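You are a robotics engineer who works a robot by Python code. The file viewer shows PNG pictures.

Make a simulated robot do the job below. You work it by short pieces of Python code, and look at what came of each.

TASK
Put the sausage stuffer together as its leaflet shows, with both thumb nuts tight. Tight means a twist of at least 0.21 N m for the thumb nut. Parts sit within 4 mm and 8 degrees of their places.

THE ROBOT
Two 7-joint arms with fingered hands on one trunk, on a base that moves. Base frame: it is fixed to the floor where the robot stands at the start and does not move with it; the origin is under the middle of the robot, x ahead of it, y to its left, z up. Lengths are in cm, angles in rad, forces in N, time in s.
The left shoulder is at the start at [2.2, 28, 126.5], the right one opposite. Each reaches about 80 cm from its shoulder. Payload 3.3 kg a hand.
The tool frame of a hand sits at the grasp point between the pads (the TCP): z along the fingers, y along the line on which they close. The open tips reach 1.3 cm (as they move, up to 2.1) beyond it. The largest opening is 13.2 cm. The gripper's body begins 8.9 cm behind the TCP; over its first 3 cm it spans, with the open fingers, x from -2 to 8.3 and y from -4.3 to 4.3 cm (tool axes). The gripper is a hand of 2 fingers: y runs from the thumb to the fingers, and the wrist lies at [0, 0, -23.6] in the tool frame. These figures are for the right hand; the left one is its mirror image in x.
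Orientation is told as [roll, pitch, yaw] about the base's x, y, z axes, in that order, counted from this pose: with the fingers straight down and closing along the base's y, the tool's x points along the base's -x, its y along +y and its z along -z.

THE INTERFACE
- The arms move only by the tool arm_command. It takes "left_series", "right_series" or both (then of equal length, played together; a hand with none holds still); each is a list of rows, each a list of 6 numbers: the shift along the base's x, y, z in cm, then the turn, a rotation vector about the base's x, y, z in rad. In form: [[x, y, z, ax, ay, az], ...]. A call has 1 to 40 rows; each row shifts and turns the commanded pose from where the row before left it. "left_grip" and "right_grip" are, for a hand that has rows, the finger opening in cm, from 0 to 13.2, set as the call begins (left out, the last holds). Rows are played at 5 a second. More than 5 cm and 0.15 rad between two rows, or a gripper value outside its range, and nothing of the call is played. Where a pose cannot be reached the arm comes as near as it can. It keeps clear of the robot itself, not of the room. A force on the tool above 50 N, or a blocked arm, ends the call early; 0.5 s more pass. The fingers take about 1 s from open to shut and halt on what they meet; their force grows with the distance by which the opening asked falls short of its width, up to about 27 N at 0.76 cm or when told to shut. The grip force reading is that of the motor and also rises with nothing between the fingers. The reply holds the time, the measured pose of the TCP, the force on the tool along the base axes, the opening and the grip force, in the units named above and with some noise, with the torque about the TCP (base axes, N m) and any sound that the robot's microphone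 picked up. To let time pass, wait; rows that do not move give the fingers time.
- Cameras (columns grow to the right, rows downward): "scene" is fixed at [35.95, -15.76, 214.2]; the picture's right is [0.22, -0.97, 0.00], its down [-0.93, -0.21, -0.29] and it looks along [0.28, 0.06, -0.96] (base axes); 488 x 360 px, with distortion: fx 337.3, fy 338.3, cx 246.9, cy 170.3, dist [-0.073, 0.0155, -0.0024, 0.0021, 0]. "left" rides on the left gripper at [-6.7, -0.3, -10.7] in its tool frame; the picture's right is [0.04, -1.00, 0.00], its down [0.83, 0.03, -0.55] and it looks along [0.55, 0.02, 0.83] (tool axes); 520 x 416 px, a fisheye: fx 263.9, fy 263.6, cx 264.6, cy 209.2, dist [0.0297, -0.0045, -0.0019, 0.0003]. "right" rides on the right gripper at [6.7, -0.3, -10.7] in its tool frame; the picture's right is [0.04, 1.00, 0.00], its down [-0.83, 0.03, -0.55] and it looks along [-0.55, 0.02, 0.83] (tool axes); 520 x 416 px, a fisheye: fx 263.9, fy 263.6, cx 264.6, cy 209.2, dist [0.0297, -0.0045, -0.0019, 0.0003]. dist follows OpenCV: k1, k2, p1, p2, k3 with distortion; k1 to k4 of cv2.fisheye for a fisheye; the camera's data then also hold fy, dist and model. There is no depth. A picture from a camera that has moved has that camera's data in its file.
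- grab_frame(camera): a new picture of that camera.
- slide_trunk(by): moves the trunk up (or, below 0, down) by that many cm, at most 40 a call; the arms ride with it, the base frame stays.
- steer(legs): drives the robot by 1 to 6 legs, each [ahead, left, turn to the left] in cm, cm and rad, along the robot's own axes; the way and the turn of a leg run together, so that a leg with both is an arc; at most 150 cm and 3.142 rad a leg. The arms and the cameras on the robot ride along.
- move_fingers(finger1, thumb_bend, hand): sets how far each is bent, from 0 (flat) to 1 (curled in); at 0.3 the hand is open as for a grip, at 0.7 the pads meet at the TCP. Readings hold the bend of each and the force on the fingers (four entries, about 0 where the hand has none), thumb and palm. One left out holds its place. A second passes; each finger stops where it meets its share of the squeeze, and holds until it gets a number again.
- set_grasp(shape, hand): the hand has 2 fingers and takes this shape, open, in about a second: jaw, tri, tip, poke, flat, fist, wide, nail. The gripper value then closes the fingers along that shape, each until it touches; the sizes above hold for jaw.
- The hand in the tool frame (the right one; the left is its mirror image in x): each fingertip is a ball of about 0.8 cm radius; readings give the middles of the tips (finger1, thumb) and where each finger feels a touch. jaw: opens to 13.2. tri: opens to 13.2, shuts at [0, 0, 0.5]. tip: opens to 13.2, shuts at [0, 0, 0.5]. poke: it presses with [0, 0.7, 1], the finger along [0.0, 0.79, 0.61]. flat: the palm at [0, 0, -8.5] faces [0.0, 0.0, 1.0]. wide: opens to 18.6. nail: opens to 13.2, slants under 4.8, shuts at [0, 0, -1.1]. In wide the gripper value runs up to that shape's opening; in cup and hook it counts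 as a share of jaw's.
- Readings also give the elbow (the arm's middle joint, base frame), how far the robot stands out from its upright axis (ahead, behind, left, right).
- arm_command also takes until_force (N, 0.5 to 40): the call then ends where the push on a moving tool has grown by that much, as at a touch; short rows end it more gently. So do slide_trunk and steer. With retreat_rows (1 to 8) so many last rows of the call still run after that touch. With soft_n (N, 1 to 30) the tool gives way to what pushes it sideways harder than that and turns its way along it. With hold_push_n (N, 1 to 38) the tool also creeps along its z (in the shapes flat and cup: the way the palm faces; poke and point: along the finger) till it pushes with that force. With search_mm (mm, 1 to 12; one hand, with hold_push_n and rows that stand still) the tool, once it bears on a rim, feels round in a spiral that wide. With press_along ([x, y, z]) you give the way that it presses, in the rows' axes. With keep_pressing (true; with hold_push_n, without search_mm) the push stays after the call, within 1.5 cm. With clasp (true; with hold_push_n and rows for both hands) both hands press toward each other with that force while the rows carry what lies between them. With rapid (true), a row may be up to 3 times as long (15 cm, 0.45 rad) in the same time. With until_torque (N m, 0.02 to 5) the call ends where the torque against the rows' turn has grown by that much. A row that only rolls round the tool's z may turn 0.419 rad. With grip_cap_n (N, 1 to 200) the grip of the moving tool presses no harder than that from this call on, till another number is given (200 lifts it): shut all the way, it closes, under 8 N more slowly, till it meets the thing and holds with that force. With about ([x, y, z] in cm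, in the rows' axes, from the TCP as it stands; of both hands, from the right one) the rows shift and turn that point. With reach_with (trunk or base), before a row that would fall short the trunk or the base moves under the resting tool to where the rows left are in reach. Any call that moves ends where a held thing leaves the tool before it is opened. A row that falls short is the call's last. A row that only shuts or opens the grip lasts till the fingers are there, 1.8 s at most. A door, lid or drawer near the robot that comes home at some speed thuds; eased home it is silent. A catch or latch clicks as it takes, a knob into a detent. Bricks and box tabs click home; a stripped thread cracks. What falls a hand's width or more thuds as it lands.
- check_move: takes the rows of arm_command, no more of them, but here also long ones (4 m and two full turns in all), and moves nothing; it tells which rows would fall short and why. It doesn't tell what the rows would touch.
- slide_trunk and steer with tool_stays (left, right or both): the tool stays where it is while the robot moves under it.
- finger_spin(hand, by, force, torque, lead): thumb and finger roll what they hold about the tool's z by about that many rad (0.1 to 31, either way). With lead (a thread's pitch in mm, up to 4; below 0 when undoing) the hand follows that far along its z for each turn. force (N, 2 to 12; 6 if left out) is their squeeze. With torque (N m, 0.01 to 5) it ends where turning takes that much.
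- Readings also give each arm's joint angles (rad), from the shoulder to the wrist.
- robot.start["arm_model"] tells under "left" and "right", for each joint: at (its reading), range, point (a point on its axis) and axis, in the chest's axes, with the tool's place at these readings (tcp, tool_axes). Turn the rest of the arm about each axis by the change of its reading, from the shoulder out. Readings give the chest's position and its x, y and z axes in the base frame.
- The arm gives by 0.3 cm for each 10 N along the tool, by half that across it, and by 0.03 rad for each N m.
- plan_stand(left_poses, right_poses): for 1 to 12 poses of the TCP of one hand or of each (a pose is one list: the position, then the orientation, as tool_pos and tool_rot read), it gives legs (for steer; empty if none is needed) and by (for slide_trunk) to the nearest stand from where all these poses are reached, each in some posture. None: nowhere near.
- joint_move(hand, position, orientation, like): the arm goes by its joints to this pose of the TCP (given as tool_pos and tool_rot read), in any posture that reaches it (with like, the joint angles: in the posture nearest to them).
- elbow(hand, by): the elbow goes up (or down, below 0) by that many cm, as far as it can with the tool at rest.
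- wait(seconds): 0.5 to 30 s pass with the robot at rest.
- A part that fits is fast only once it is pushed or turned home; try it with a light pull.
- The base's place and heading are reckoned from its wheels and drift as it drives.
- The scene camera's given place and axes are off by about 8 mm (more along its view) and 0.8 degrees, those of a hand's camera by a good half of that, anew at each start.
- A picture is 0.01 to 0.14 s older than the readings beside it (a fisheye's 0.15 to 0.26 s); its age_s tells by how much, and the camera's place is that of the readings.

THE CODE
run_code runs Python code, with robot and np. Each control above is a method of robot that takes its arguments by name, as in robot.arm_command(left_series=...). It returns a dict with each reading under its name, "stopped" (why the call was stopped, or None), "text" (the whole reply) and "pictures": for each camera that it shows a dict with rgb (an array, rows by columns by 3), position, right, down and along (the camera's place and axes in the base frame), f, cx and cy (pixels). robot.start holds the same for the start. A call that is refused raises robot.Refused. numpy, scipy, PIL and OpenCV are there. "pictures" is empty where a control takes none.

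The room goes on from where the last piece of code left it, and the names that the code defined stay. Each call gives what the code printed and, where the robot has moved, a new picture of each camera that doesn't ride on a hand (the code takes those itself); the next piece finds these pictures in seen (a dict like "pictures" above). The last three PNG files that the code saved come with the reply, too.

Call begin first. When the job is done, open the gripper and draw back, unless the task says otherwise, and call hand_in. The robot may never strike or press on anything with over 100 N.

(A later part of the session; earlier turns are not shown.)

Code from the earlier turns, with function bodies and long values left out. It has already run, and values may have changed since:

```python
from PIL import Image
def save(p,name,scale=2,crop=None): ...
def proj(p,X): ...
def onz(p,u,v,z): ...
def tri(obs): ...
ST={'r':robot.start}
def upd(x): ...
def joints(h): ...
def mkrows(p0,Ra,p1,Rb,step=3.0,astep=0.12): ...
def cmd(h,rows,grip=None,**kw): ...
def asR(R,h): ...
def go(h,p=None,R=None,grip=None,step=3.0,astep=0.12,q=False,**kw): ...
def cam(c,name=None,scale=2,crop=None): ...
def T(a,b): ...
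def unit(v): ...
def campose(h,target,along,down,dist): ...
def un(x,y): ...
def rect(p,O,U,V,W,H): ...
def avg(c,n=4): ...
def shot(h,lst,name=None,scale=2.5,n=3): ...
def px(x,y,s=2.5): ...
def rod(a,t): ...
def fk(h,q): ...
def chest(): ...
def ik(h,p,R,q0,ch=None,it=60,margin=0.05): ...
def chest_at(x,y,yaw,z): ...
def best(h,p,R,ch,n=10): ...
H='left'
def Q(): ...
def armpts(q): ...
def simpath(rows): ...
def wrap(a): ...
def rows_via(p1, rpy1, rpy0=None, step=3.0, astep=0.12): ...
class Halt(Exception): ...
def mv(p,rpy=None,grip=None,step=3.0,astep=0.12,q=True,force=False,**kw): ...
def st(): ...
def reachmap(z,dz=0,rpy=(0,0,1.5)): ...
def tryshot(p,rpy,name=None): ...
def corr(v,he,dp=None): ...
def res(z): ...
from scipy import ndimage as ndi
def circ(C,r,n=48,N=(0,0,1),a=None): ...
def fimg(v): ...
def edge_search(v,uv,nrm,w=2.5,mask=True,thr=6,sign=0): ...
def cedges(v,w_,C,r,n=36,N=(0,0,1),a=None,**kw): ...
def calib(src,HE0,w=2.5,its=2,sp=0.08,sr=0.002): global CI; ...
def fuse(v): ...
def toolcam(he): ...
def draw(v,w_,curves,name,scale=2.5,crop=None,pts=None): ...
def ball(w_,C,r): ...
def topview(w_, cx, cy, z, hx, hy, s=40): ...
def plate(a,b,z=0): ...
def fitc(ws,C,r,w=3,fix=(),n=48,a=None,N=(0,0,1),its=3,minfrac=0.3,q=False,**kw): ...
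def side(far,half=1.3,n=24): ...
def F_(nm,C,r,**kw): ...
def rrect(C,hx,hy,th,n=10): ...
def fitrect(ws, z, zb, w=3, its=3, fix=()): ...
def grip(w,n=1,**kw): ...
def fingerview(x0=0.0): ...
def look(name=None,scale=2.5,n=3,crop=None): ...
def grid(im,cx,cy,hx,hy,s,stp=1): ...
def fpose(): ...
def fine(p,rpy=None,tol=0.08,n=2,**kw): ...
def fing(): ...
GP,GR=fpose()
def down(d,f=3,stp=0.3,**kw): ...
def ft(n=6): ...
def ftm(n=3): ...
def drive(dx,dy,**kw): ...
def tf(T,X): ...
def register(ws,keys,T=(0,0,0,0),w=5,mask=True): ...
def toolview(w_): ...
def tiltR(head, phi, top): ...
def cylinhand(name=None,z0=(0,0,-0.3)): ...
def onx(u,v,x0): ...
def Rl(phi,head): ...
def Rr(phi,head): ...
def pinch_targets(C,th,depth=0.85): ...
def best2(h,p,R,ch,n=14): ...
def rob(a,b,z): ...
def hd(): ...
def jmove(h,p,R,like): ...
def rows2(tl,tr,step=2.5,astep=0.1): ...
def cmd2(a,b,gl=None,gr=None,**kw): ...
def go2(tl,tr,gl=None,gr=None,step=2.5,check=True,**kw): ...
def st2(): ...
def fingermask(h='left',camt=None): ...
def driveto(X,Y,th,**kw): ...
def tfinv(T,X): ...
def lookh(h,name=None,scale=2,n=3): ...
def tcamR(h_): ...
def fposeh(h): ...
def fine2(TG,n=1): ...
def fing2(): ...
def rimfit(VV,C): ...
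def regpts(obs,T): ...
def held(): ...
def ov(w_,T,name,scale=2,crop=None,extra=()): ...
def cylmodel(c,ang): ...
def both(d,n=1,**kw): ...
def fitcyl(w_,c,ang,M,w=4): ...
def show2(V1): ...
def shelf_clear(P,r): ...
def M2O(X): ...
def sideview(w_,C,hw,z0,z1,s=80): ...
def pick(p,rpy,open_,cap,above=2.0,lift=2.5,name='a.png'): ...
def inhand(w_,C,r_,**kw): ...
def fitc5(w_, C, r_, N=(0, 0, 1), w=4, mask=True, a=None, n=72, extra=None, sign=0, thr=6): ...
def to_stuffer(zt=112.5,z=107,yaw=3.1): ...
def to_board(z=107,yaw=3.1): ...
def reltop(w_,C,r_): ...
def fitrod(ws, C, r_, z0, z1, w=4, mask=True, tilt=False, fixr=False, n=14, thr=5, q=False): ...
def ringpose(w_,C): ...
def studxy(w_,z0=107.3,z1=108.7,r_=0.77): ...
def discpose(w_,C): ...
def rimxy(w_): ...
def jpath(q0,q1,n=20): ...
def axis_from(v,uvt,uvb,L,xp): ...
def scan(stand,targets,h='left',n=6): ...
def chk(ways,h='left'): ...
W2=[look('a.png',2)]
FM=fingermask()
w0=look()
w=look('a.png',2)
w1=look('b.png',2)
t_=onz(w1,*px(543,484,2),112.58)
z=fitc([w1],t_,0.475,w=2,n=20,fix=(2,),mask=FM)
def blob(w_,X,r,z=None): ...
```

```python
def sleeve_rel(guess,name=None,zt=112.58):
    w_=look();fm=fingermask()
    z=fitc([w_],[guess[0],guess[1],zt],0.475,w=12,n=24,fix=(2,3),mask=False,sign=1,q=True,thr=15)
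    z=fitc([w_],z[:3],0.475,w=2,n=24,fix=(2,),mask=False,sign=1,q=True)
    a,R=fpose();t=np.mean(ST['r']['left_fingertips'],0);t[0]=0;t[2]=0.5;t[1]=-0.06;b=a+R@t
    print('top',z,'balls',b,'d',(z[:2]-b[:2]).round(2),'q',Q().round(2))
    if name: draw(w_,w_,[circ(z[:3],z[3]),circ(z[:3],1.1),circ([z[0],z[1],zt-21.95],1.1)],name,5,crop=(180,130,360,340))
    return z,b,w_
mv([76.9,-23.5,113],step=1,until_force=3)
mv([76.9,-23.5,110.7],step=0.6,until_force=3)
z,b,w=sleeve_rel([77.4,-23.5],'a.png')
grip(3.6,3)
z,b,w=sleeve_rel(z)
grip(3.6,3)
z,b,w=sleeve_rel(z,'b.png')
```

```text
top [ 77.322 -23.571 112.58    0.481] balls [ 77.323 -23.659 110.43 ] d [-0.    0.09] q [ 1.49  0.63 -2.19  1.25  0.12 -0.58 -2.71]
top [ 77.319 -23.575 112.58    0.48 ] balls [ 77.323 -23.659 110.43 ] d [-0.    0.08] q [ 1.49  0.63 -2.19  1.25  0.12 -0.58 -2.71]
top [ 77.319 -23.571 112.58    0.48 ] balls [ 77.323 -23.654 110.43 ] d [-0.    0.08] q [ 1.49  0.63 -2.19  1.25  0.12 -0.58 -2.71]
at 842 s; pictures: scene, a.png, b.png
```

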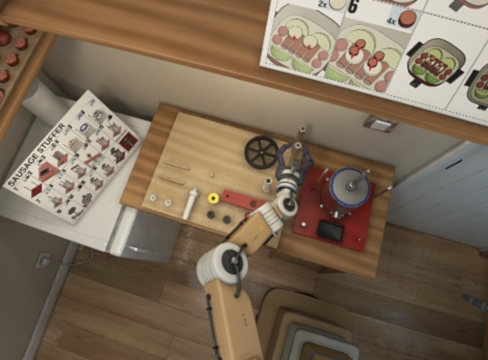

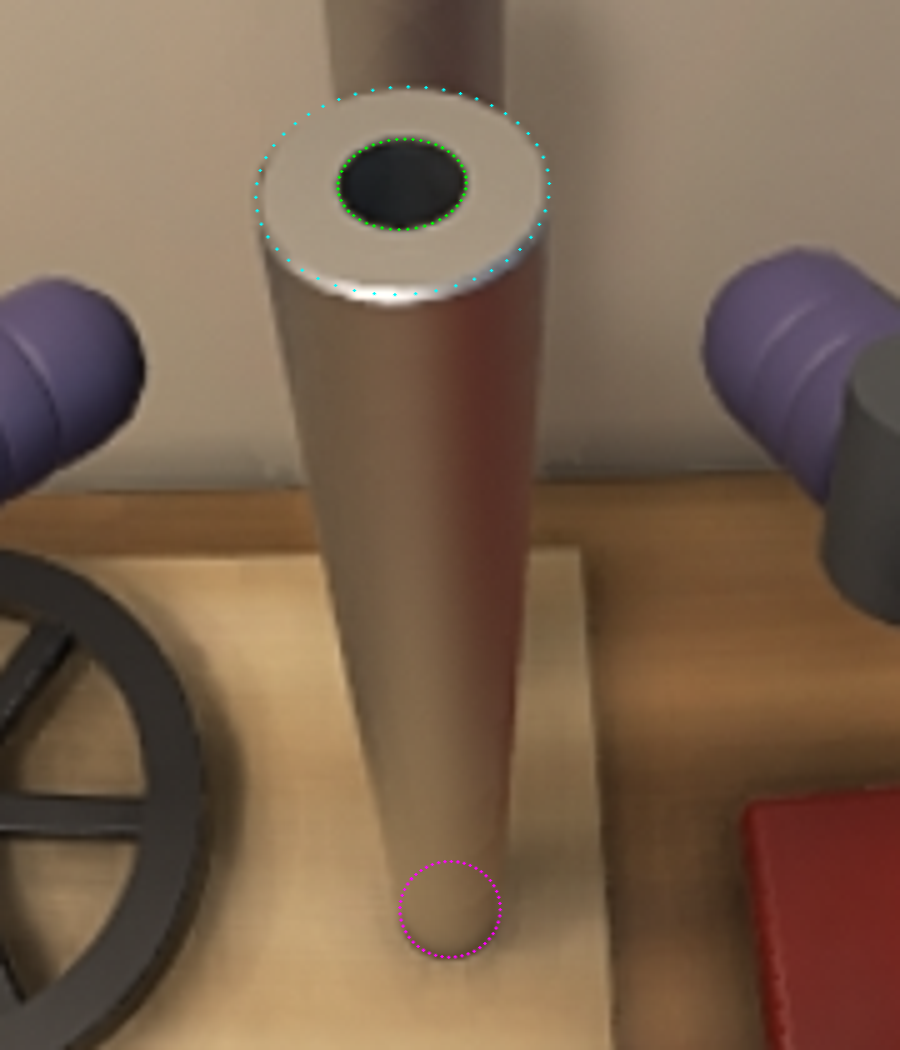

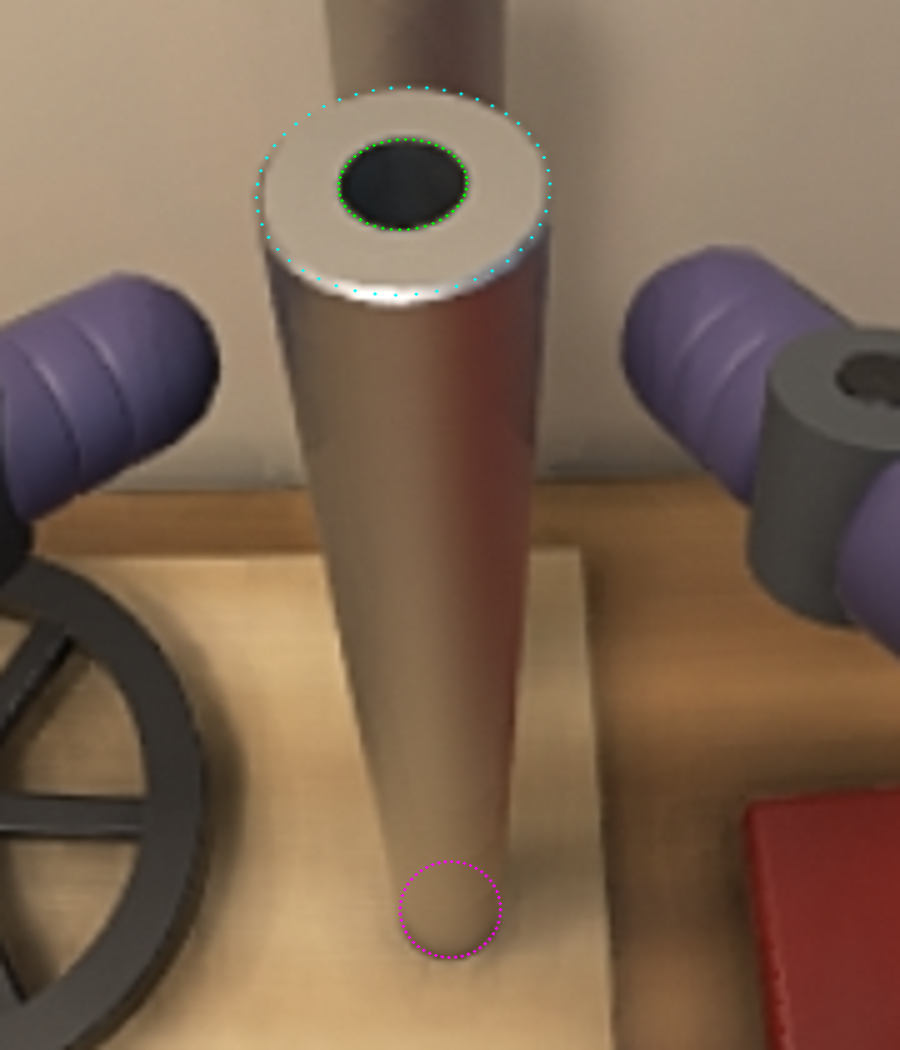

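```python
grip(0,6,grip_cap_n=6);fing()
z,b,w=sleeve_rel(z,'a.png')
if abs(z[0]-b[0])<0.25 and ST['r']['left_width']>1.5:
    grip(0,3,grip_cap_n=14);fing()
    z,b,w=sleeve_rel(z,'b.png')
```

```text
w 1.26 gf 3.4 tips [[0.03, 1.37, 0.26], [0.06, -1.14, 0.44]] ff [1.9, 0.0, 0.0, 0.0, 1.6, 0.0] F [1.2, -0.5, 1.6] M [0.01, 0.02, -0.02] ['left_touch: [[0.18, 0.89, 0.02], [0.24, -0.71, 0.05]]']
no edges
top [ 77.766 -23.62  112.58    0.51 ] balls [ 77.373 -23.68  110.441] d [0.39 0.06] q [ 1.49  0.63 -2.19  1.25  0.12 -0.58 -2.71]
at 845 s; pictures: scene, a.png
```

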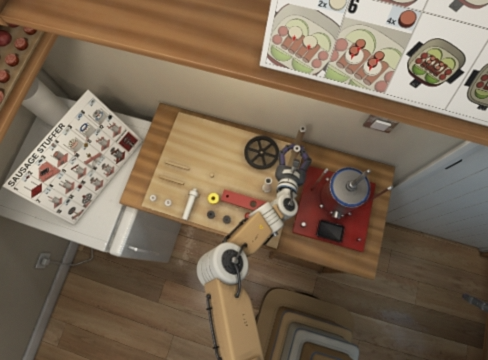

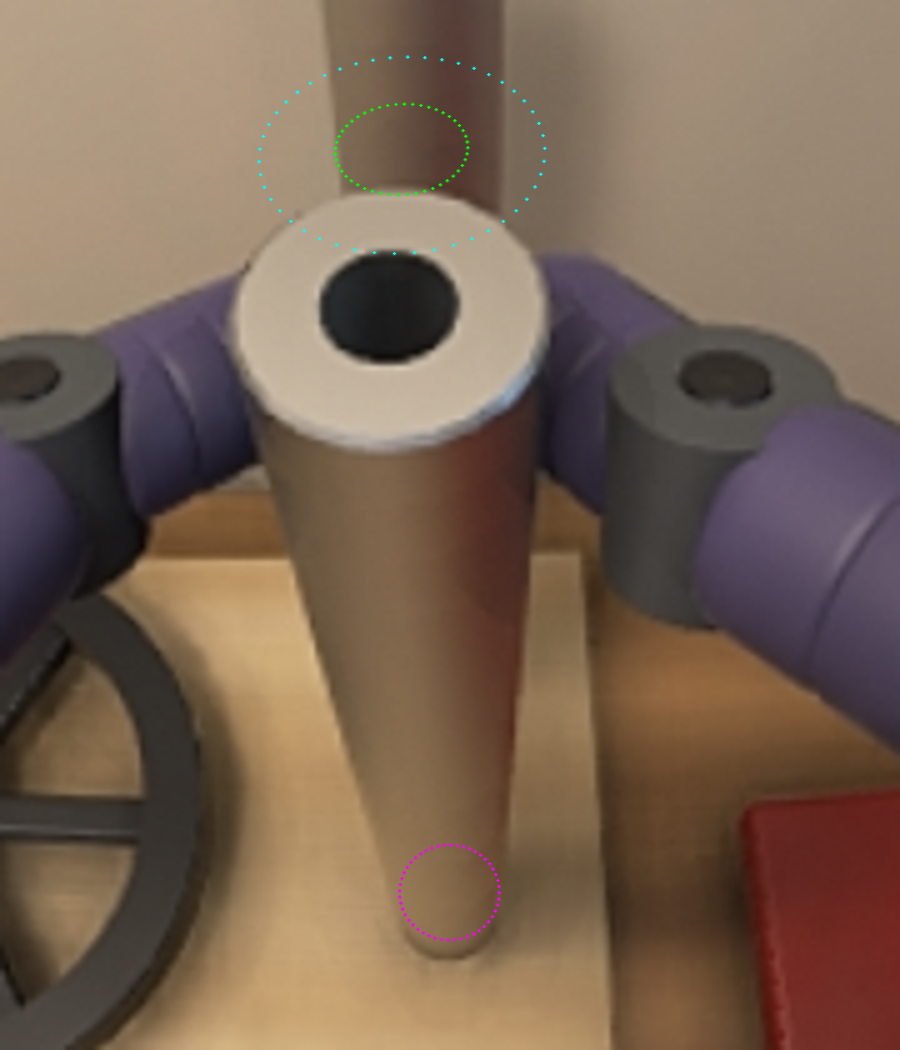

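```python
def hole_px(w_,guess_uv,R=45):
    g=np.asarray(w_['rgb']).astype(float).mean(2);u,v=int(guess_uv[0]),int(guess_uv[1])
    sub=ndi.gaussian_filter(g,4)[max(0,v-R):v+R,u-18:u+18];k=np.unravel_index(sub.argmin(),sub.shape)
    return k[1]+u-18,k[0]+max(0,v-R)
def sleeve_rel(guess,name=None,zt=112.58,q=False):
    w_=look();uv=hole_px(w_,proj(w_,np.array([[guess[0],guess[1],zt]]))[0]);t_=onz(w_,uv[0],uv[1],zt)
    z=fitc([w_],t_,0.475,w=5,n=24,fix=(2,3),mask=False,q=True,thr=15)
    z=fitc([w_],z[:3],0.475,w=2,n=24,fix=(2,),mask=False,q=True)
    a,R=fpose();t=np.mean(ST['r']['left_fingertips'],0);t[0]=0;t[2]=0.5;t[1]=-0.06;b=a+R@t
    print('top',z,'balls',b,'d',(z[:2]-b[:2]).round(2),'w',ST['r']['left_width'],ST['r']['left_finger forces'][0],ST['r']['left_finger forces'][4],ST['r'].get('left_touch'))
    if name: draw(w_,w_,[circ(z[:3],z[3]),circ(z[:3],1.1),circ([z[0],z[1],zt-21.95],1.1)]+[ball(w_,a+R@np.array(t),0.8) for t in ST['r']['left_fingertips']]+[np.array([[z[0],z[1],b[2]],b])],name,5,crop=(180,130,360,340))
    return z,b,w_
z,b,w=sleeve_rel([76.5,-23.5])
for g_ in (1.6,1.95,2.3,2.7,3.1):
    grip(g_,2);z,b,w=sleeve_rel(z,'a.png')
```

```text
top [ 76.195 -23.397 112.58    0.494] balls [ 77.368 -23.68  110.441] d [-1.17  0.28] w 1.18 1.8 1.7 [[0.16, 0.77, -0.01], [0.17, -0.77, -0.05]]
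top [ 76.332 -23.402 112.58    0.495] balls [ 77.328 -23.659 110.43 ] d [-1.    0.26] w 1.58 0.1 0.3 None
top [ 76.936 -23.652 112.58    0.486] balls [ 77.323 -23.659 110.43 ] d [-0.39  0.01] w 2.03 0.0 0.0 None
top [ 77.356 -23.582 112.58    0.482] balls [ 77.323 -23.654 110.43 ] d [0.03 0.07] w 2.15 0.0 0.0 None
top [ 77.361 -23.582 112.58    0.482] balls [ 77.323 -23.654 110.435] d [0.04 0.07] w 2.61 0.0 0.0 None
top [ 77.356 -23.582 112.58    0.482] balls [ 77.323 -23.654 110.43 ] d [0.03 0.07] w 2.96 0.1 0.0 None
at 852 s; pictures: scene, a.png
```

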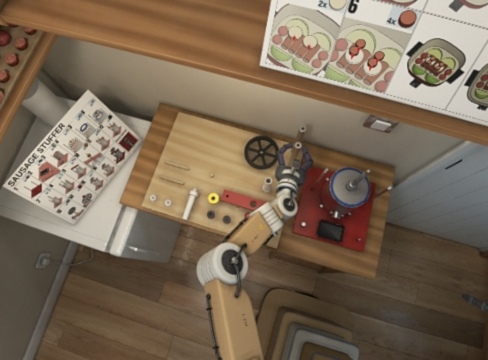

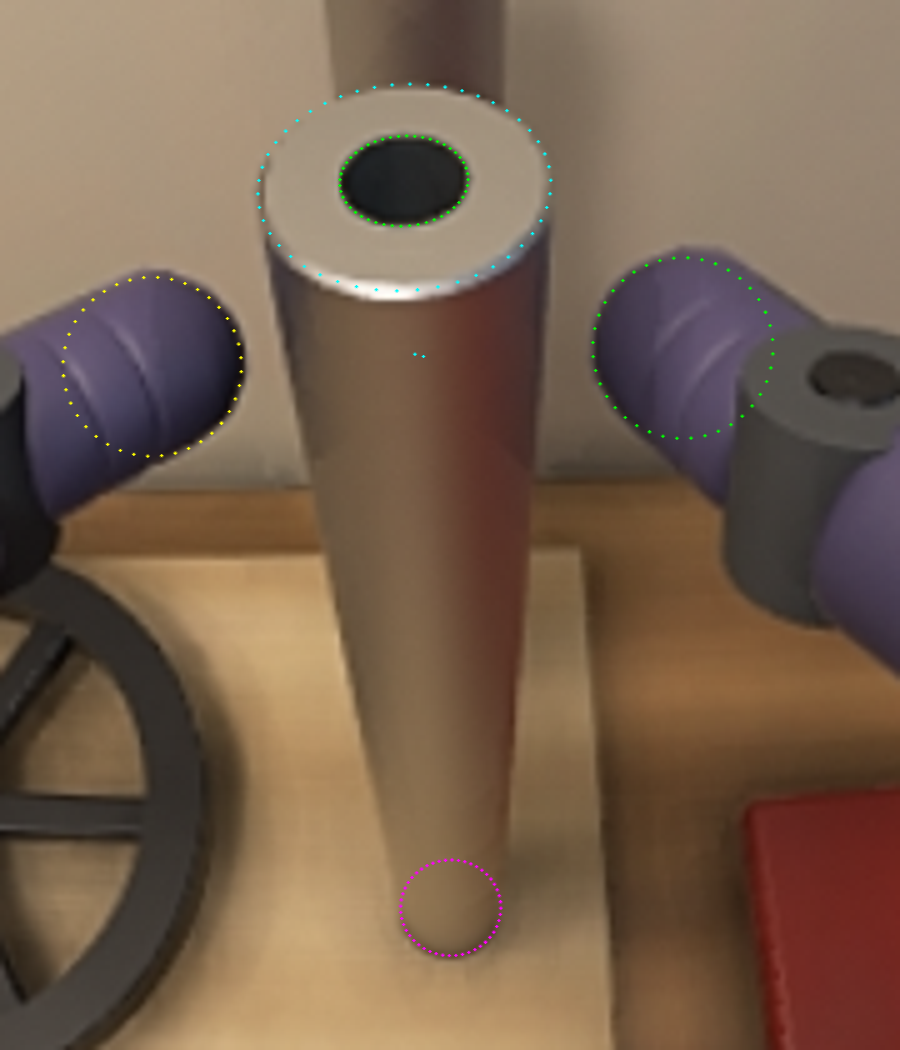

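```python
cmd(H,[[-0.25,0.07,0,0,0,0]]);z,b,w=sleeve_rel(z)
if 0.1<z[0]-b[0]<0.5:
    for g_ in (2.5,2.15,1.8):
        grip(g_,2,grip_cap_n=20);z,b,w=sleeve_rel(z,'a.png');print(ST['r']['left_fingertips'])
        if abs(z[0]-b[0])>0.6: break
```

```text
top [ 77.317 -23.526 112.58    0.476] balls [ 77.148 -23.492 110.391] d [ 0.17 -0.03] w 2.96 0.0 0.0 None
top [ 77.501 -23.501 112.58    0.474] balls [ 77.138 -23.492 110.401] d [ 0.36 -0.01] w 2.14 0.5 0.6 [[-0.03, 1.09, 0.68], [-0.08, -1.14, 0.7]]
[[0.01, 1.78, 0.45], [-0.04, -1.91, 0.42]]
top [ 77.525 -23.455 112.58    0.475] balls [ 77.148 -23.492 110.39 ] d [0.38 0.04] w 2.21 0.2 0.3 None
[[0.01, 1.78, 0.45], [0.04, -1.87, 0.53]]
top [ 78.501 -23.622 112.58    0.466] balls [ 77.011 -23.543 110.44 ] d [ 1.49 -0.08] w 1.29 1.4 2.0 [[-0.1, 0.84, 0.79], [-0.05, -0.74, 0.88]]
[[-0.01, 1.37, 0.45], [0.01, -1.37, 0.42]]
at 858 s; pictures: scene, a.png
```

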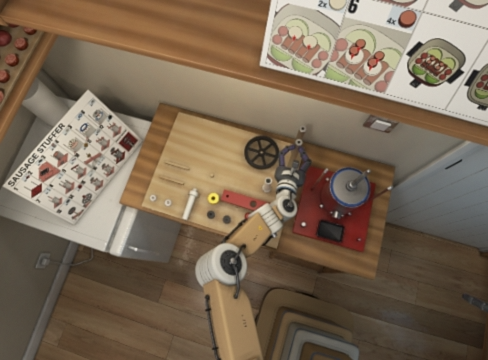

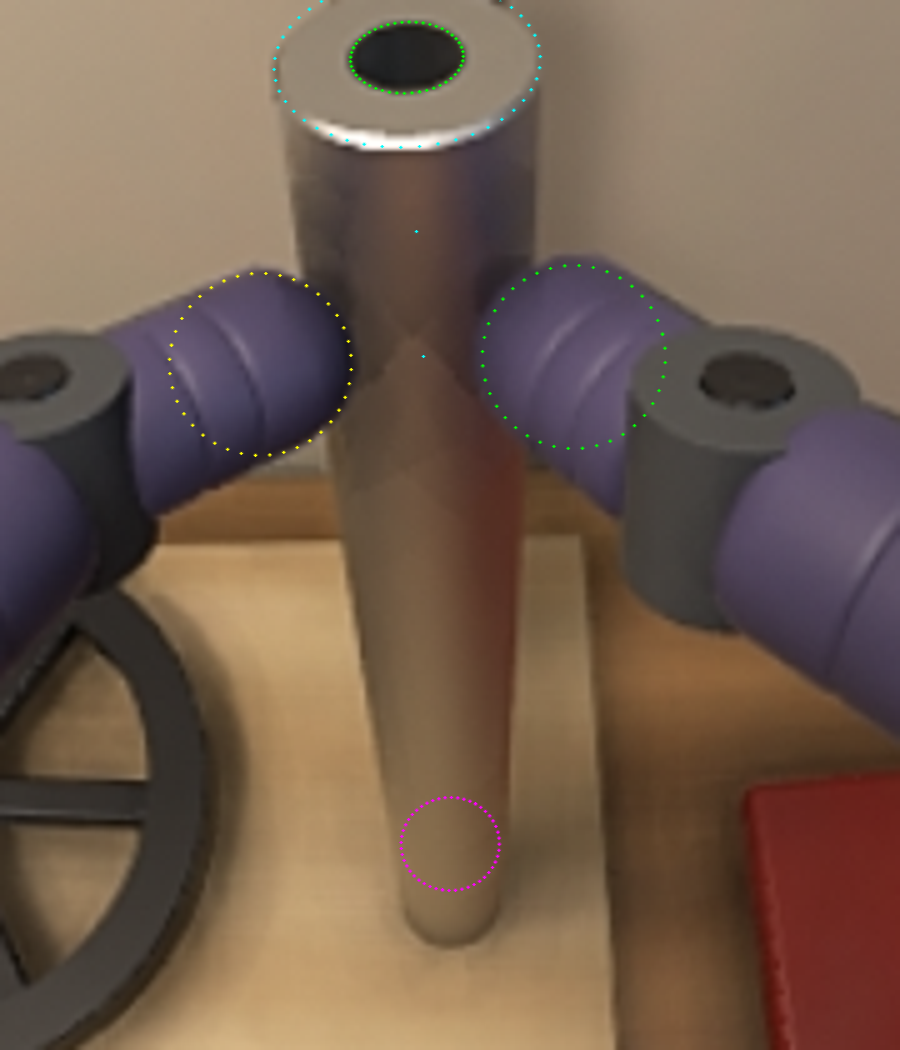

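```python
def mf(s=1.5):
    upd(robot.wait(seconds=s));r=ST['r'];print('F',r['left_mean force'],'ff',r['left_finger forces'][0],r['left_finger forces'][4],'w',r['left_width'],'z',r['left_tool_pos'],r.get('left_touch'));return np.array(r['left_mean force'])
mf()
x=cmd(H,[[0,0,0.15,0,0,0]]*3);print(x['stopped'],x['left_ft_force']);mf()
x=cmd(H,[[0,0,-0.15,0,0,0]]*4);print(x['stopped'],x['left_ft_force']);mf()
for g_ in (1.9,2.3,2.7,3.1):
    grip(g_,2)
mf();z,b,w=sleeve_rel([77.4,-23.5],'a.png')
```

```text
F [-1.72, -0.32, -0.02] ff 0.7 1.5 w 1.42 z [76.64, -23.34, 110.64] [[-0.09, 0.8, 0.78], [-0.07, -0.79, 0.67]]
None [-1.2, -0.6, -0.7]
F [-1.13, -0.16, -0.63] ff 0.8 1.1 w 1.43 z [76.7, -23.51, 111.05] [[-0.1, 0.88, 0.68], [-0.08, -0.81, 0.77]]
None [-0.5, 0.4, 1.1]
F [-0.46, 0.05, 0.42] ff 0.6 0.9 w 1.43 z [76.56, -23.42, 110.57] [[-0.09, 0.91, 0.76], [-0.11, -0.68, 0.73]]
F [0.22, -0.14, -0.12] ff 0.1 0.0 w 3.04 z [76.75, -23.37, 110.56] None
top [ 77.337 -23.497 112.58    0.482] balls [ 77.187 -23.515 110.305] d [0.15 0.02] w 3.04 0.1 0.0 None
at 870 s; pictures: scene, a.png
```

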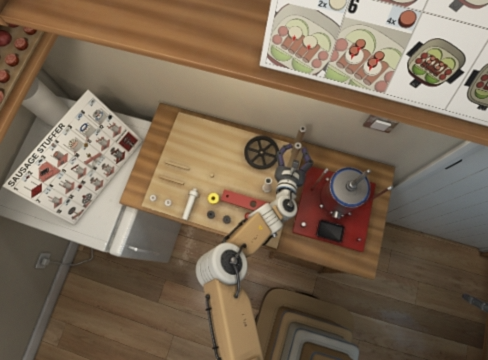

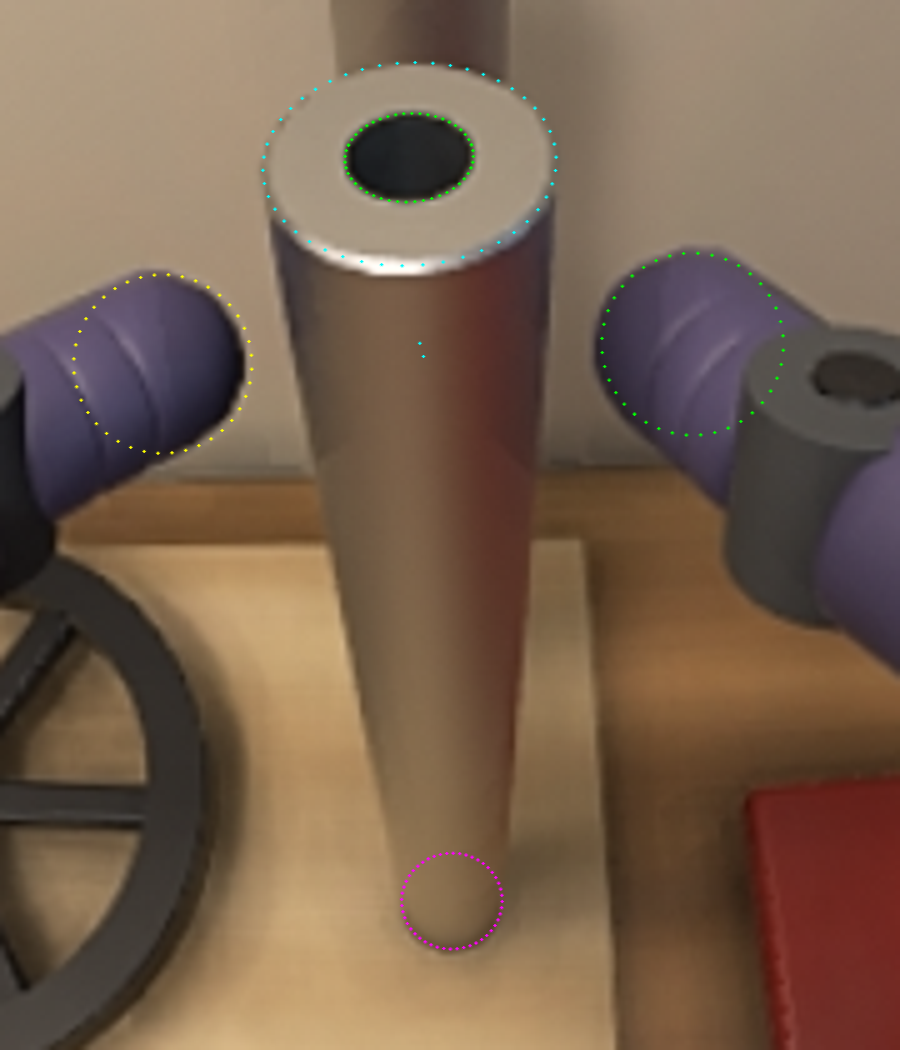

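```python
ims=[]
def rshot(tag):
    w_=lookh('right');r=ST['r'];print(tag,r['right_width'],r['right_bend'],r['right_fingertips'],r['right_shape'])
    ims.append(np.asarray(w_['rgb']).astype(np.uint8))
upd(robot.set_grasp(shape='flat',hand='right'));rshot('flat')
for g_ in (5,0):
    cmd('right',[[0]*6]*5,g_,grip_cap_n=8);rshot(f'flat {g_}')
upd(robot.set_grasp(shape='wide',hand='right'));rshot('wide')
cmd('right',[[0]*6]*5,2.2);rshot('wide 2.2')
upd(robot.set_grasp(shape='nail',hand='right'));cmd('right',[[0]*6]*5,2.2);rshot('nail 2.2')
upd(robot.set_grasp(shape='tip',hand='right'));cmd('right',[[0]*6]*5,2.2);rshot('tip 2.2')
upd(robot.set_grasp(shape='jaw',hand='right'));cmd('right',[[0]*6]*5,2.2);rshot('jaw 2.2')
Image.fromarray(np.vstack([np.hstack(ims[:4]),np.hstack(ims[4:8])])).resize((1560,624)).save('a.png')
```

```text
flat 0.01 [0.51, 0.3] [[0.09, 3.07, 1.63], [0.03, 1.87, 0.4]] flat
flat 5 0.01 [0.51, 0.3] [[0.07, 3.19, 1.7], [-0.08, 2.14, 0.3]] flat
flat 0 0.01 [0.51, 0.3] [[0.07, 3.19, 1.7], [-0.08, 2.14, 0.3]] flat
wide 18.61 [0.02, 0.0] [[-0.05, 10.04, -1.02], [0.08, -10.2, -1.44]] wide
wide 2.2 2.11 [0.63, 0.64] [[0.04, 1.92, 0.39], [0.06, -1.92, 0.46]] wide
nail 2.2 2.21 [0.69, 0.53] [[-0.02, 1.96, -1.06], [0.01, -1.86, -1.17]] nail
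tip 2.2 2.34 [0.63, 0.63] [[-0.04, 1.89, 0.49], [0.02, -2.06, 0.39]] tip
jaw 2.2 2.2 [0.63, 0.64] [[-0.1, 1.82, 0.52], [0.04, -1.95, 0.41]] jaw
at 899 s; pictures: scene, a.png
```

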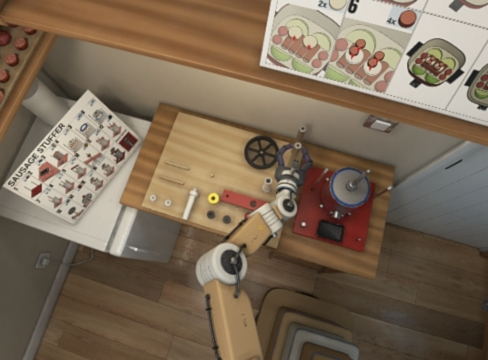

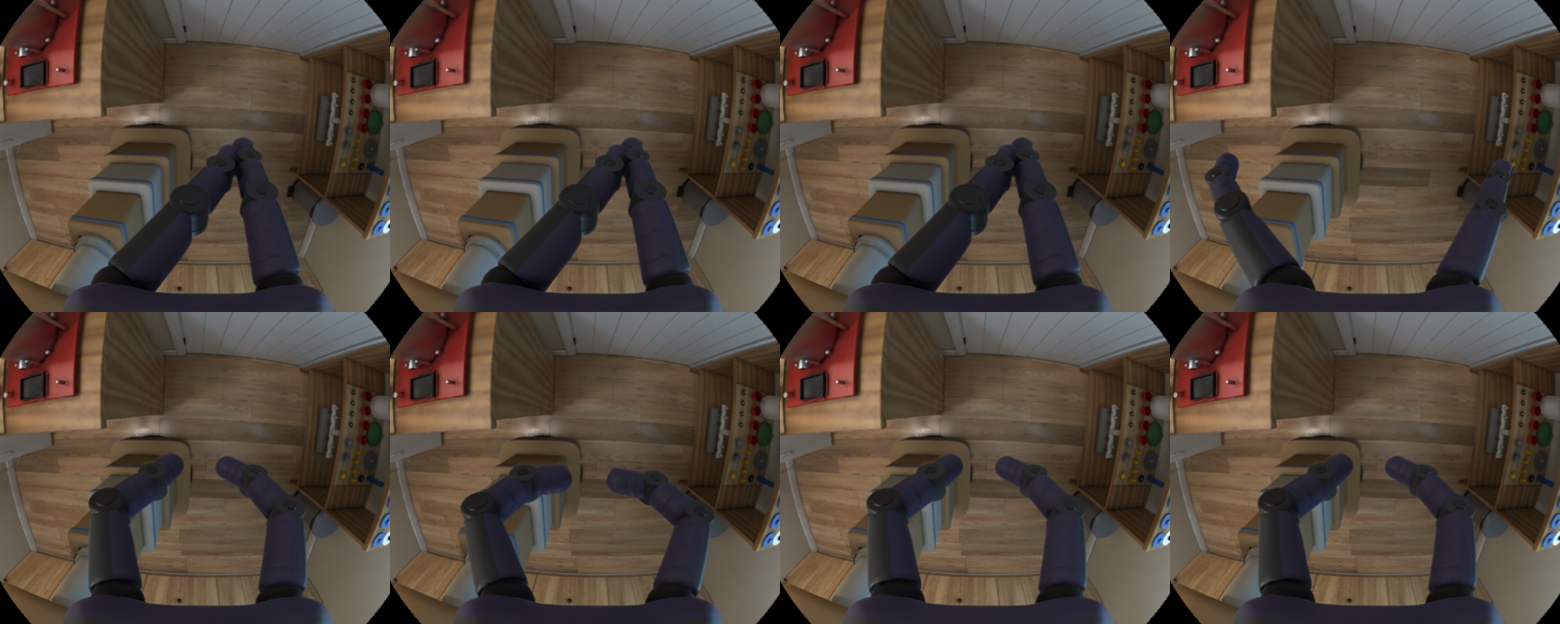

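```python
cmd('right',[[0]*6]*3,10,grip_cap_n=200)
z,b,w=sleeve_rel(z)
for g_ in (2.75,3.2,2.6,3.2,2.45,3.2,2.3):
    grip(g_,3,grip_cap_n=5)
    if g_<3: print('cmd',g_,end=' ');z,b,w=sleeve_rel(z);print('     ',ST['r']['left_fingertips'],ST['r']['left_grasp_force'])
```

```text
top [ 77.338 -23.501 112.58    0.482] balls [ 77.187 -23.52  110.305] d [0.15 0.02] w 3.04 0.0 0.0 None
cmd 2.75 top [ 77.34  -23.501 112.58    0.482] balls [ 77.187 -23.52  110.305] d [0.15 0.02] w 2.65 0.0 0.1 None
      [[-0.03, 2.06, 0.48], [0.06, -2.19, 0.49]] 0.1
cmd 2.6 top [ 77.336 -23.5   112.58    0.483] balls [ 77.188 -23.52  110.305] d [0.15 0.02] w 2.57 0.0 0.1 None
      [[-0.02, 2.14, 0.41], [-0.01, -2.13, 0.46]] 0.1
cmd 2.45 top [ 77.337 -23.501 112.58    0.482] balls [ 77.187 -23.52  110.305] d [0.15 0.02] w 2.26 0.0 0.0 None
      [[-0.01, 2.01, 0.47], [-0.07, -2.13, 0.47]] 0.1
cmd 2.3 top [ 77.325 -23.499 112.58    0.482] balls [ 77.188 -23.52  110.305] d [0.14 0.02] w 2.18 0.0 0.1 None
      [[0.01, 1.95, 0.6], [0.04, -1.98, 0.48]] 0.1
at 911 s; pictures: scene
```

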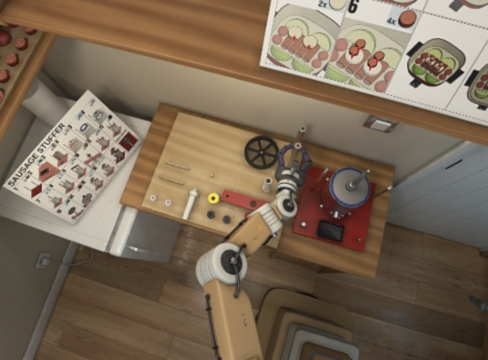

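```python
for g_,cap in ((1.98,3),(0,3),(0,5),(0,8)):
    grip(g_,3,grip_cap_n=cap)
    print('cmd',g_,cap,end=' ');z,b,w=sleeve_rel(z,'a.png');print('     ',ST['r']['left_fingertips'],ST['r']['left_grasp_force'])
    if abs(z[0]-b[0]-0.15)>0.3: break
```

```text
cmd 1.98 3 top [ 77.305 -23.494 112.58    0.481] balls [ 77.197 -23.515 110.3  ] d [0.11 0.02] w 2.01 1.4 1.4 [[0.13, 1.1, 0.4], [0.04, -1.08, 0.34]]
      [[-0.03, 1.74, 0.51], [-0.01, -1.89, 0.34]] 2.0
cmd 0 3 top [ 77.308 -23.486 112.58    0.483] balls [ 77.187 -23.526 110.305] d [0.12 0.04] w 1.81 2.9 3.0 [[0.05, 1.13, 0.41], [0.01, -1.1, 0.31]]
      [[-0.03, 1.74, 0.51], [-0.05, -1.81, 0.58]] 3.0
cmd 0 5 top [ 77.265 -23.469 112.58    0.483] balls [ 77.187 -23.526 110.3  ] d [0.08 0.06] w 1.86 4.6 4.7 [[0.12, 1.15, 0.3], [0.01, -1.06, 0.32]]
      [[-0.03, 1.74, 0.51], [0.03, -1.7, 0.39]] 5.0
cmd 0 8 top [ 77.229 -23.482 112.58    0.484] balls [ 77.187 -23.526 110.305] d [0.04 0.04] w 1.75 7.1 7.4 [[0.09, 1.13, 0.32], [-0.05, -1.07, 0.39]]
      [[0.03, 1.6, 0.49], [0.03, -1.7, 0.39]] 7.7
at 916 s; pictures: scene, a.png
```

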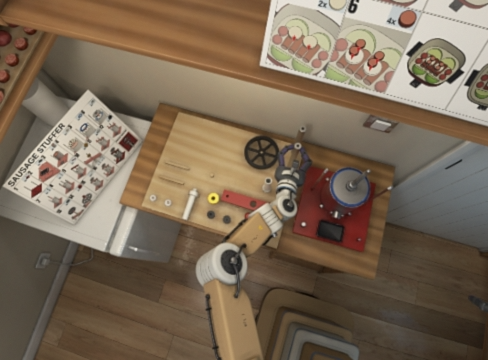

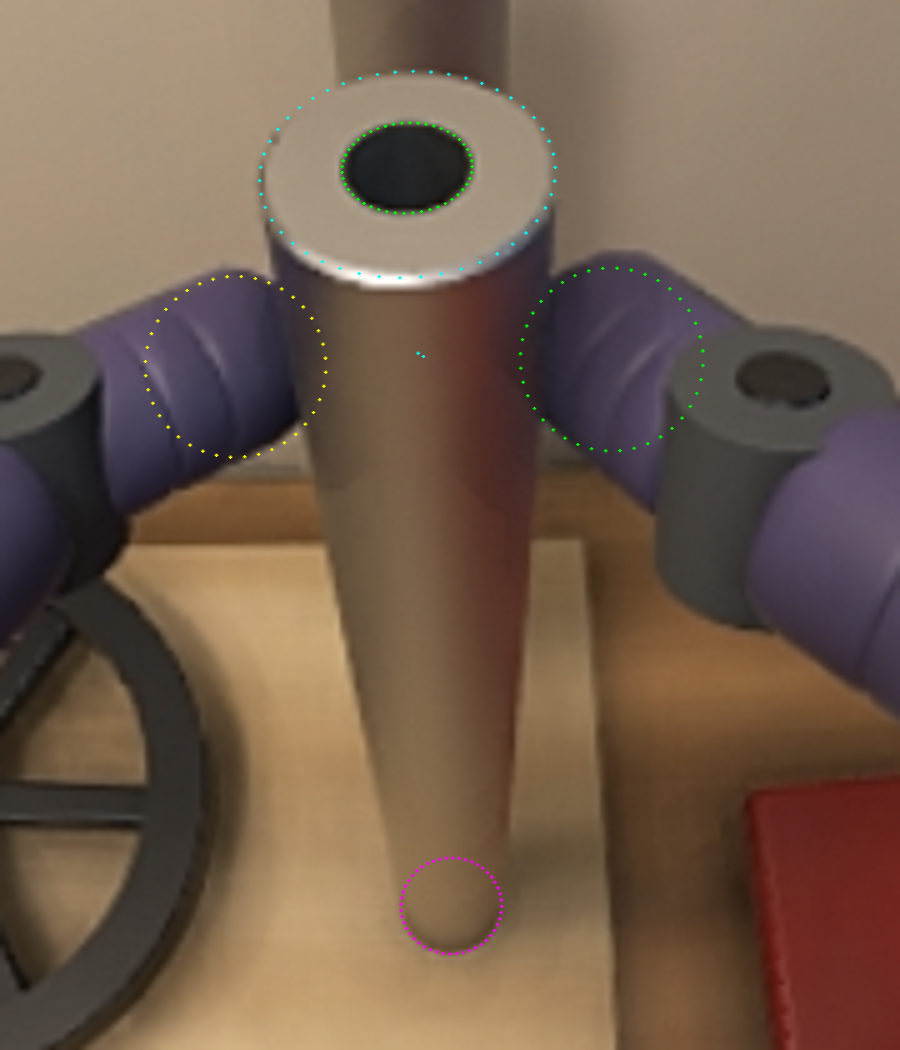

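```python
upd(robot.wait(seconds=3));z,b,w=sleeve_rel(z)
upd(robot.wait(seconds=3));z,b,w=sleeve_rel(z)
for g_,cap in ((0,11),(0,14)):
    grip(g_,3,grip_cap_n=cap)
    print('cmd',g_,cap,end=' ');z,b,w=sleeve_rel(z,'a.png');print('     ',ST['r']['left_fingertips'],ST['r']['left_grasp_force'])
    if abs(z[0]-b[0]-0.15)>0.3: break
```

```text
top [ 77.228 -23.474 112.58    0.484] balls [ 77.187 -23.515 110.305] d [0.04 0.04] w 1.75 7.1 7.4 [[0.08, 1.08, 0.27], [-0.02, -1.06, 0.47]]
top [ 77.228 -23.476 112.58    0.484] balls [ 77.187 -23.515 110.305] d [0.04 0.04] w 1.75 7.0 7.5 [[0.14, 1.12, 0.33], [0.04, -1.14, 0.39]]
cmd 0 11 top [ 77.192 -23.442 112.58    0.483] balls [ 77.197 -23.515 110.295] d [-0.01  0.07] w 1.8 9.6 10.1 [[0.13, 1.06, 0.32], [-0.08, -1.07, 0.31]]
      [[0.03, 1.6, 0.49], [0.03, -1.7, 0.39]] 11.2
cmd 0 14 top [ 77.169 -23.418 112.58    0.485] balls [ 77.197 -23.515 110.295] d [-0.03  0.1 ] w 1.79 11.8 12.4 [[0.13, 1.03, 0.31], [0.05, -1.08, 0.27]]
      [[0.03, 1.6, 0.49], [-0.01, -1.59, 0.37]] 14.2
at 926 s; pictures: scene, a.png
```

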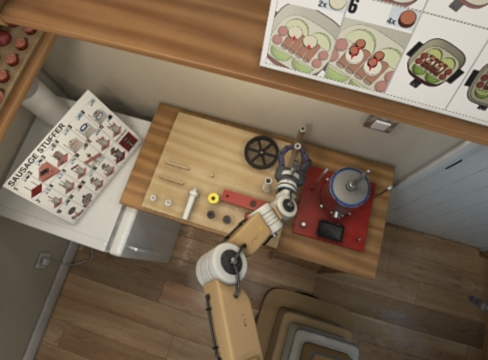

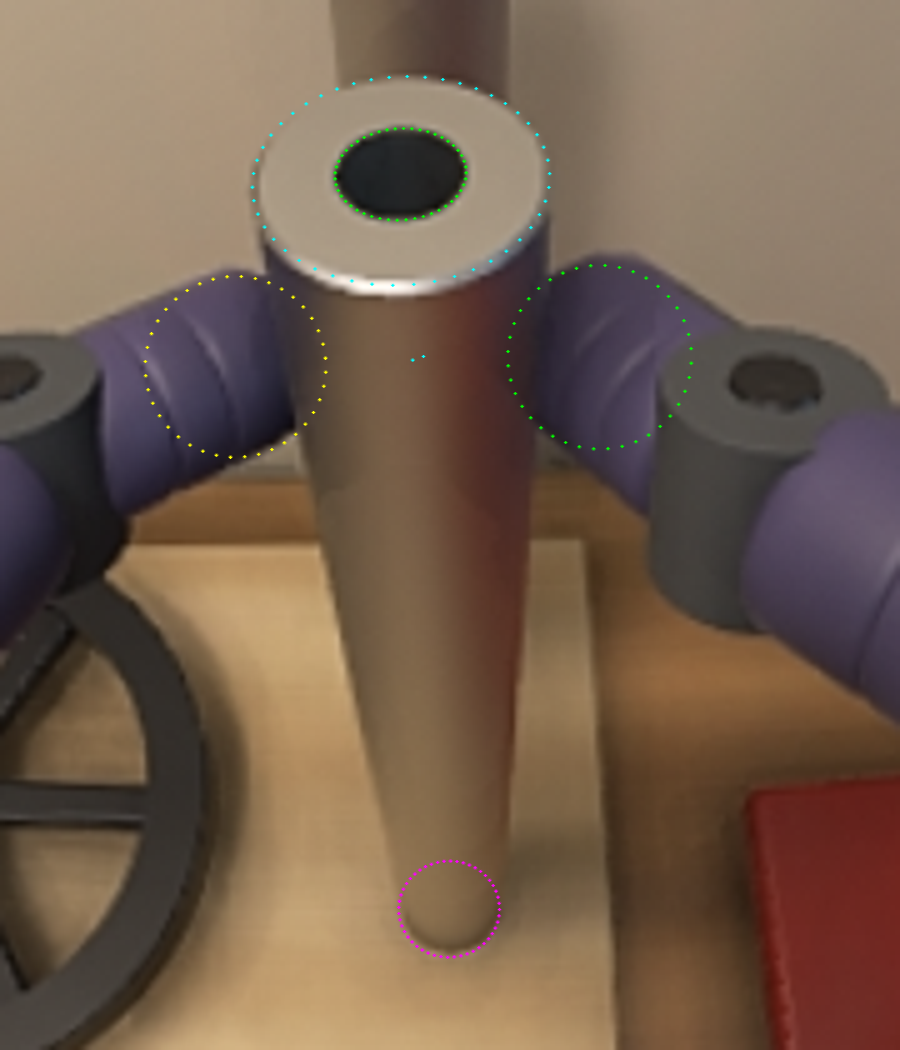

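```python
def inhand(w_,g=None):
    tv=toolview(w_);uv=hole_px(w_,(260,167) if g is None else g,25);return uv
u0=fitc([w],z[:3],0.48,w=2,n=24,fix=(2,),mask=False,q=True);print(proj(w,u0[None,:3]))
GP[:]=fpose()[0];GR=fpose()[1];w_g=w
x=cmd(H,[[0,0,0.2,0,0,0]]*4);print(x['stopped']);mf()
zt=112.58+fpose()[0][2]-GP[2]
z,b,w=sleeve_rel(z,'a.png',zt);print(proj(w,z[None,:3]))
```

```text
[[259.602 164.042]]
None
F [0.11, -0.04, -1.67] ff 11.7 12.3 w 1.79 z [76.71, -23.58, 111.23] [[0.14, 1.06, 0.23], [-0.02, -1.13, 0.32]]
top [ 77.077 -23.499 113.319   0.485] balls [ 77.137 -23.598 111.034] d [-0.06  0.1 ] w 1.79 11.9 12.4 [[0.09, 1.11, 0.25], [0.02, -1.13, 0.3]]
[[259.53  164.639]]
at 929 s; pictures: scene, a.png
```

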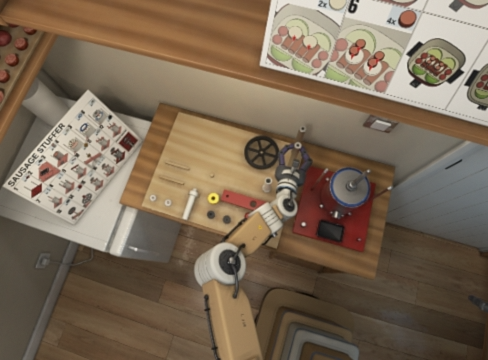

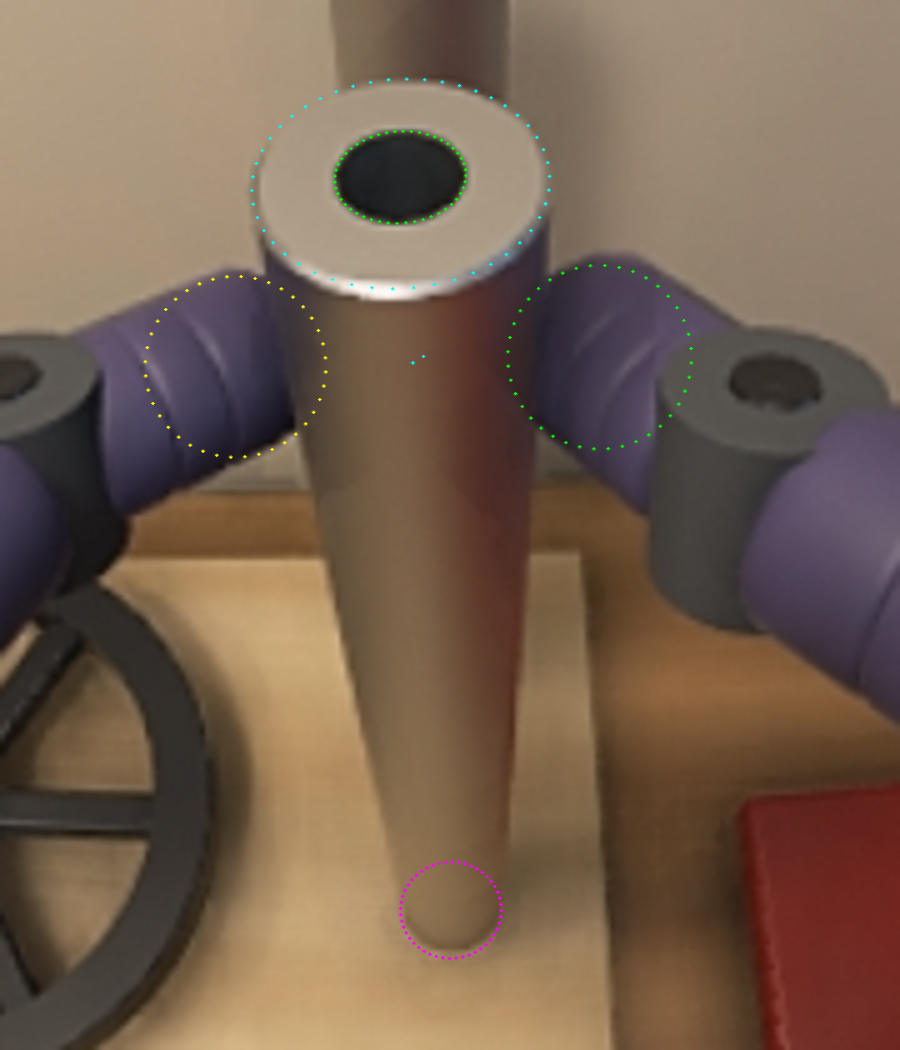

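```python
x=cmd(H,[[0,0,-0.15,0,0,0]]*4);mf(0.5)
for k in range(6):
    x=cmd(H,[[0,0,-0.1,0,0,0]]);f=mf(0.7)
    z,b,w=sleeve_rel(z,'a.png');print(proj(w,z[None,:3]))
    if f[2]>7 or ST['r']['left_width']<1.5: break
```

```text
F [0.13, -0.18, -1.86] ff 11.8 12.3 w 1.79 z [76.69, -23.41, 110.66] [[0.16, 1.08, 0.38], [0.04, -1.07, 0.31]]
F [0.27, 0.32, -1.95] ff 11.8 12.3 w 1.79 z [76.69, -23.42, 110.66] [[0.11, 1.08, 0.3], [-0.04, -1.06, 0.34]]
top [ 77.171 -23.475 112.58    0.494] balls [ 77.11  -23.576 110.413] d [0.06 0.1 ] w 1.79 11.8 12.2 [[0.11, 1.2, 0.32], [0.03, -1.09, 0.29]]
[[259.44  164.645]]
F [0.08, 0.05, -1.33] ff 11.9 12.3 w 1.79 z [76.81, -23.45, 110.44] [[0.07, 1.08, 0.32], [0.04, -1.08, 0.3]]
top [ 77.137 -23.467 112.58    0.482] balls [ 77.206 -23.552 110.284] d [-0.07  0.09] w 1.8 12.0 12.5 [[0.24, 1.08, 0.32], [0.03, -1.11, 0.37]]
[[259.972 164.56 ]]
F [-0.18, 0.05, 0.79] ff 12.2 12.7 w 1.8 z [76.77, -23.52, 110.42] [[0.09, 1.17, 0.28], [0.01, -1.14, 0.37]]
top [ 77.017 -23.53  112.58    0.479] balls [ 77.134 -23.608 110.206] d [-0.12  0.08] w 1.8 12.3 12.7 [[0.1, 1.1, 0.3], [-0.02, -1.09, 0.34]]
[[260.185 163.924]]
F [0.34, -0.04, 3.73] ff 12.4 12.9 w 1.8 z [76.72, -23.49, 110.39] [[0.0, 1.11, 0.27], [0.04, -1.09, 0.3]]
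top [ 76.953 -23.499 112.58    0.479] balls [ 77.084 -23.581 110.175] d [-0.13  0.08] w 1.8 12.6 13.0 [[0.11, 1.02, 0.26], [0.1, -1.06, 0.35]]
[[260.111 163.542]]
F [0.38, -0.29, 3.72] ff 12.5 12.9 w 1.8 z [76.76, -23.51, 110.38] [[0.16, 1.11, 0.24], [0.0, -1.1, 0.25]]
top [ 76.992 -23.533 112.58    0.478] balls [ 77.121 -23.612 110.163] d [-0.13  0.08] w 1.8 12.5 12.9 [[0.16, 1.12, 0.28], [-0.05, -1.08, 0.35]]
[[260.208 163.246]]
F [0.38, -0.14, 5.45] ff 12.7 13.0 w 1.8 z [76.73, -23.52, 110.5] [[0.03, 1.08, 0.27], [-0.03, -1.14, 0.27]]
top [ 77.032 -23.525 112.58    0.483] balls [ 77.093 -23.601 110.218] d [-0.06  0.08] w 1.8 12.7 12.9 [[0.12, 1.1, 0.37], [-0.03, -1.01, 0.28]]
[[260.196 162.966]]
at 941 s; pictures: scene, a.png
```

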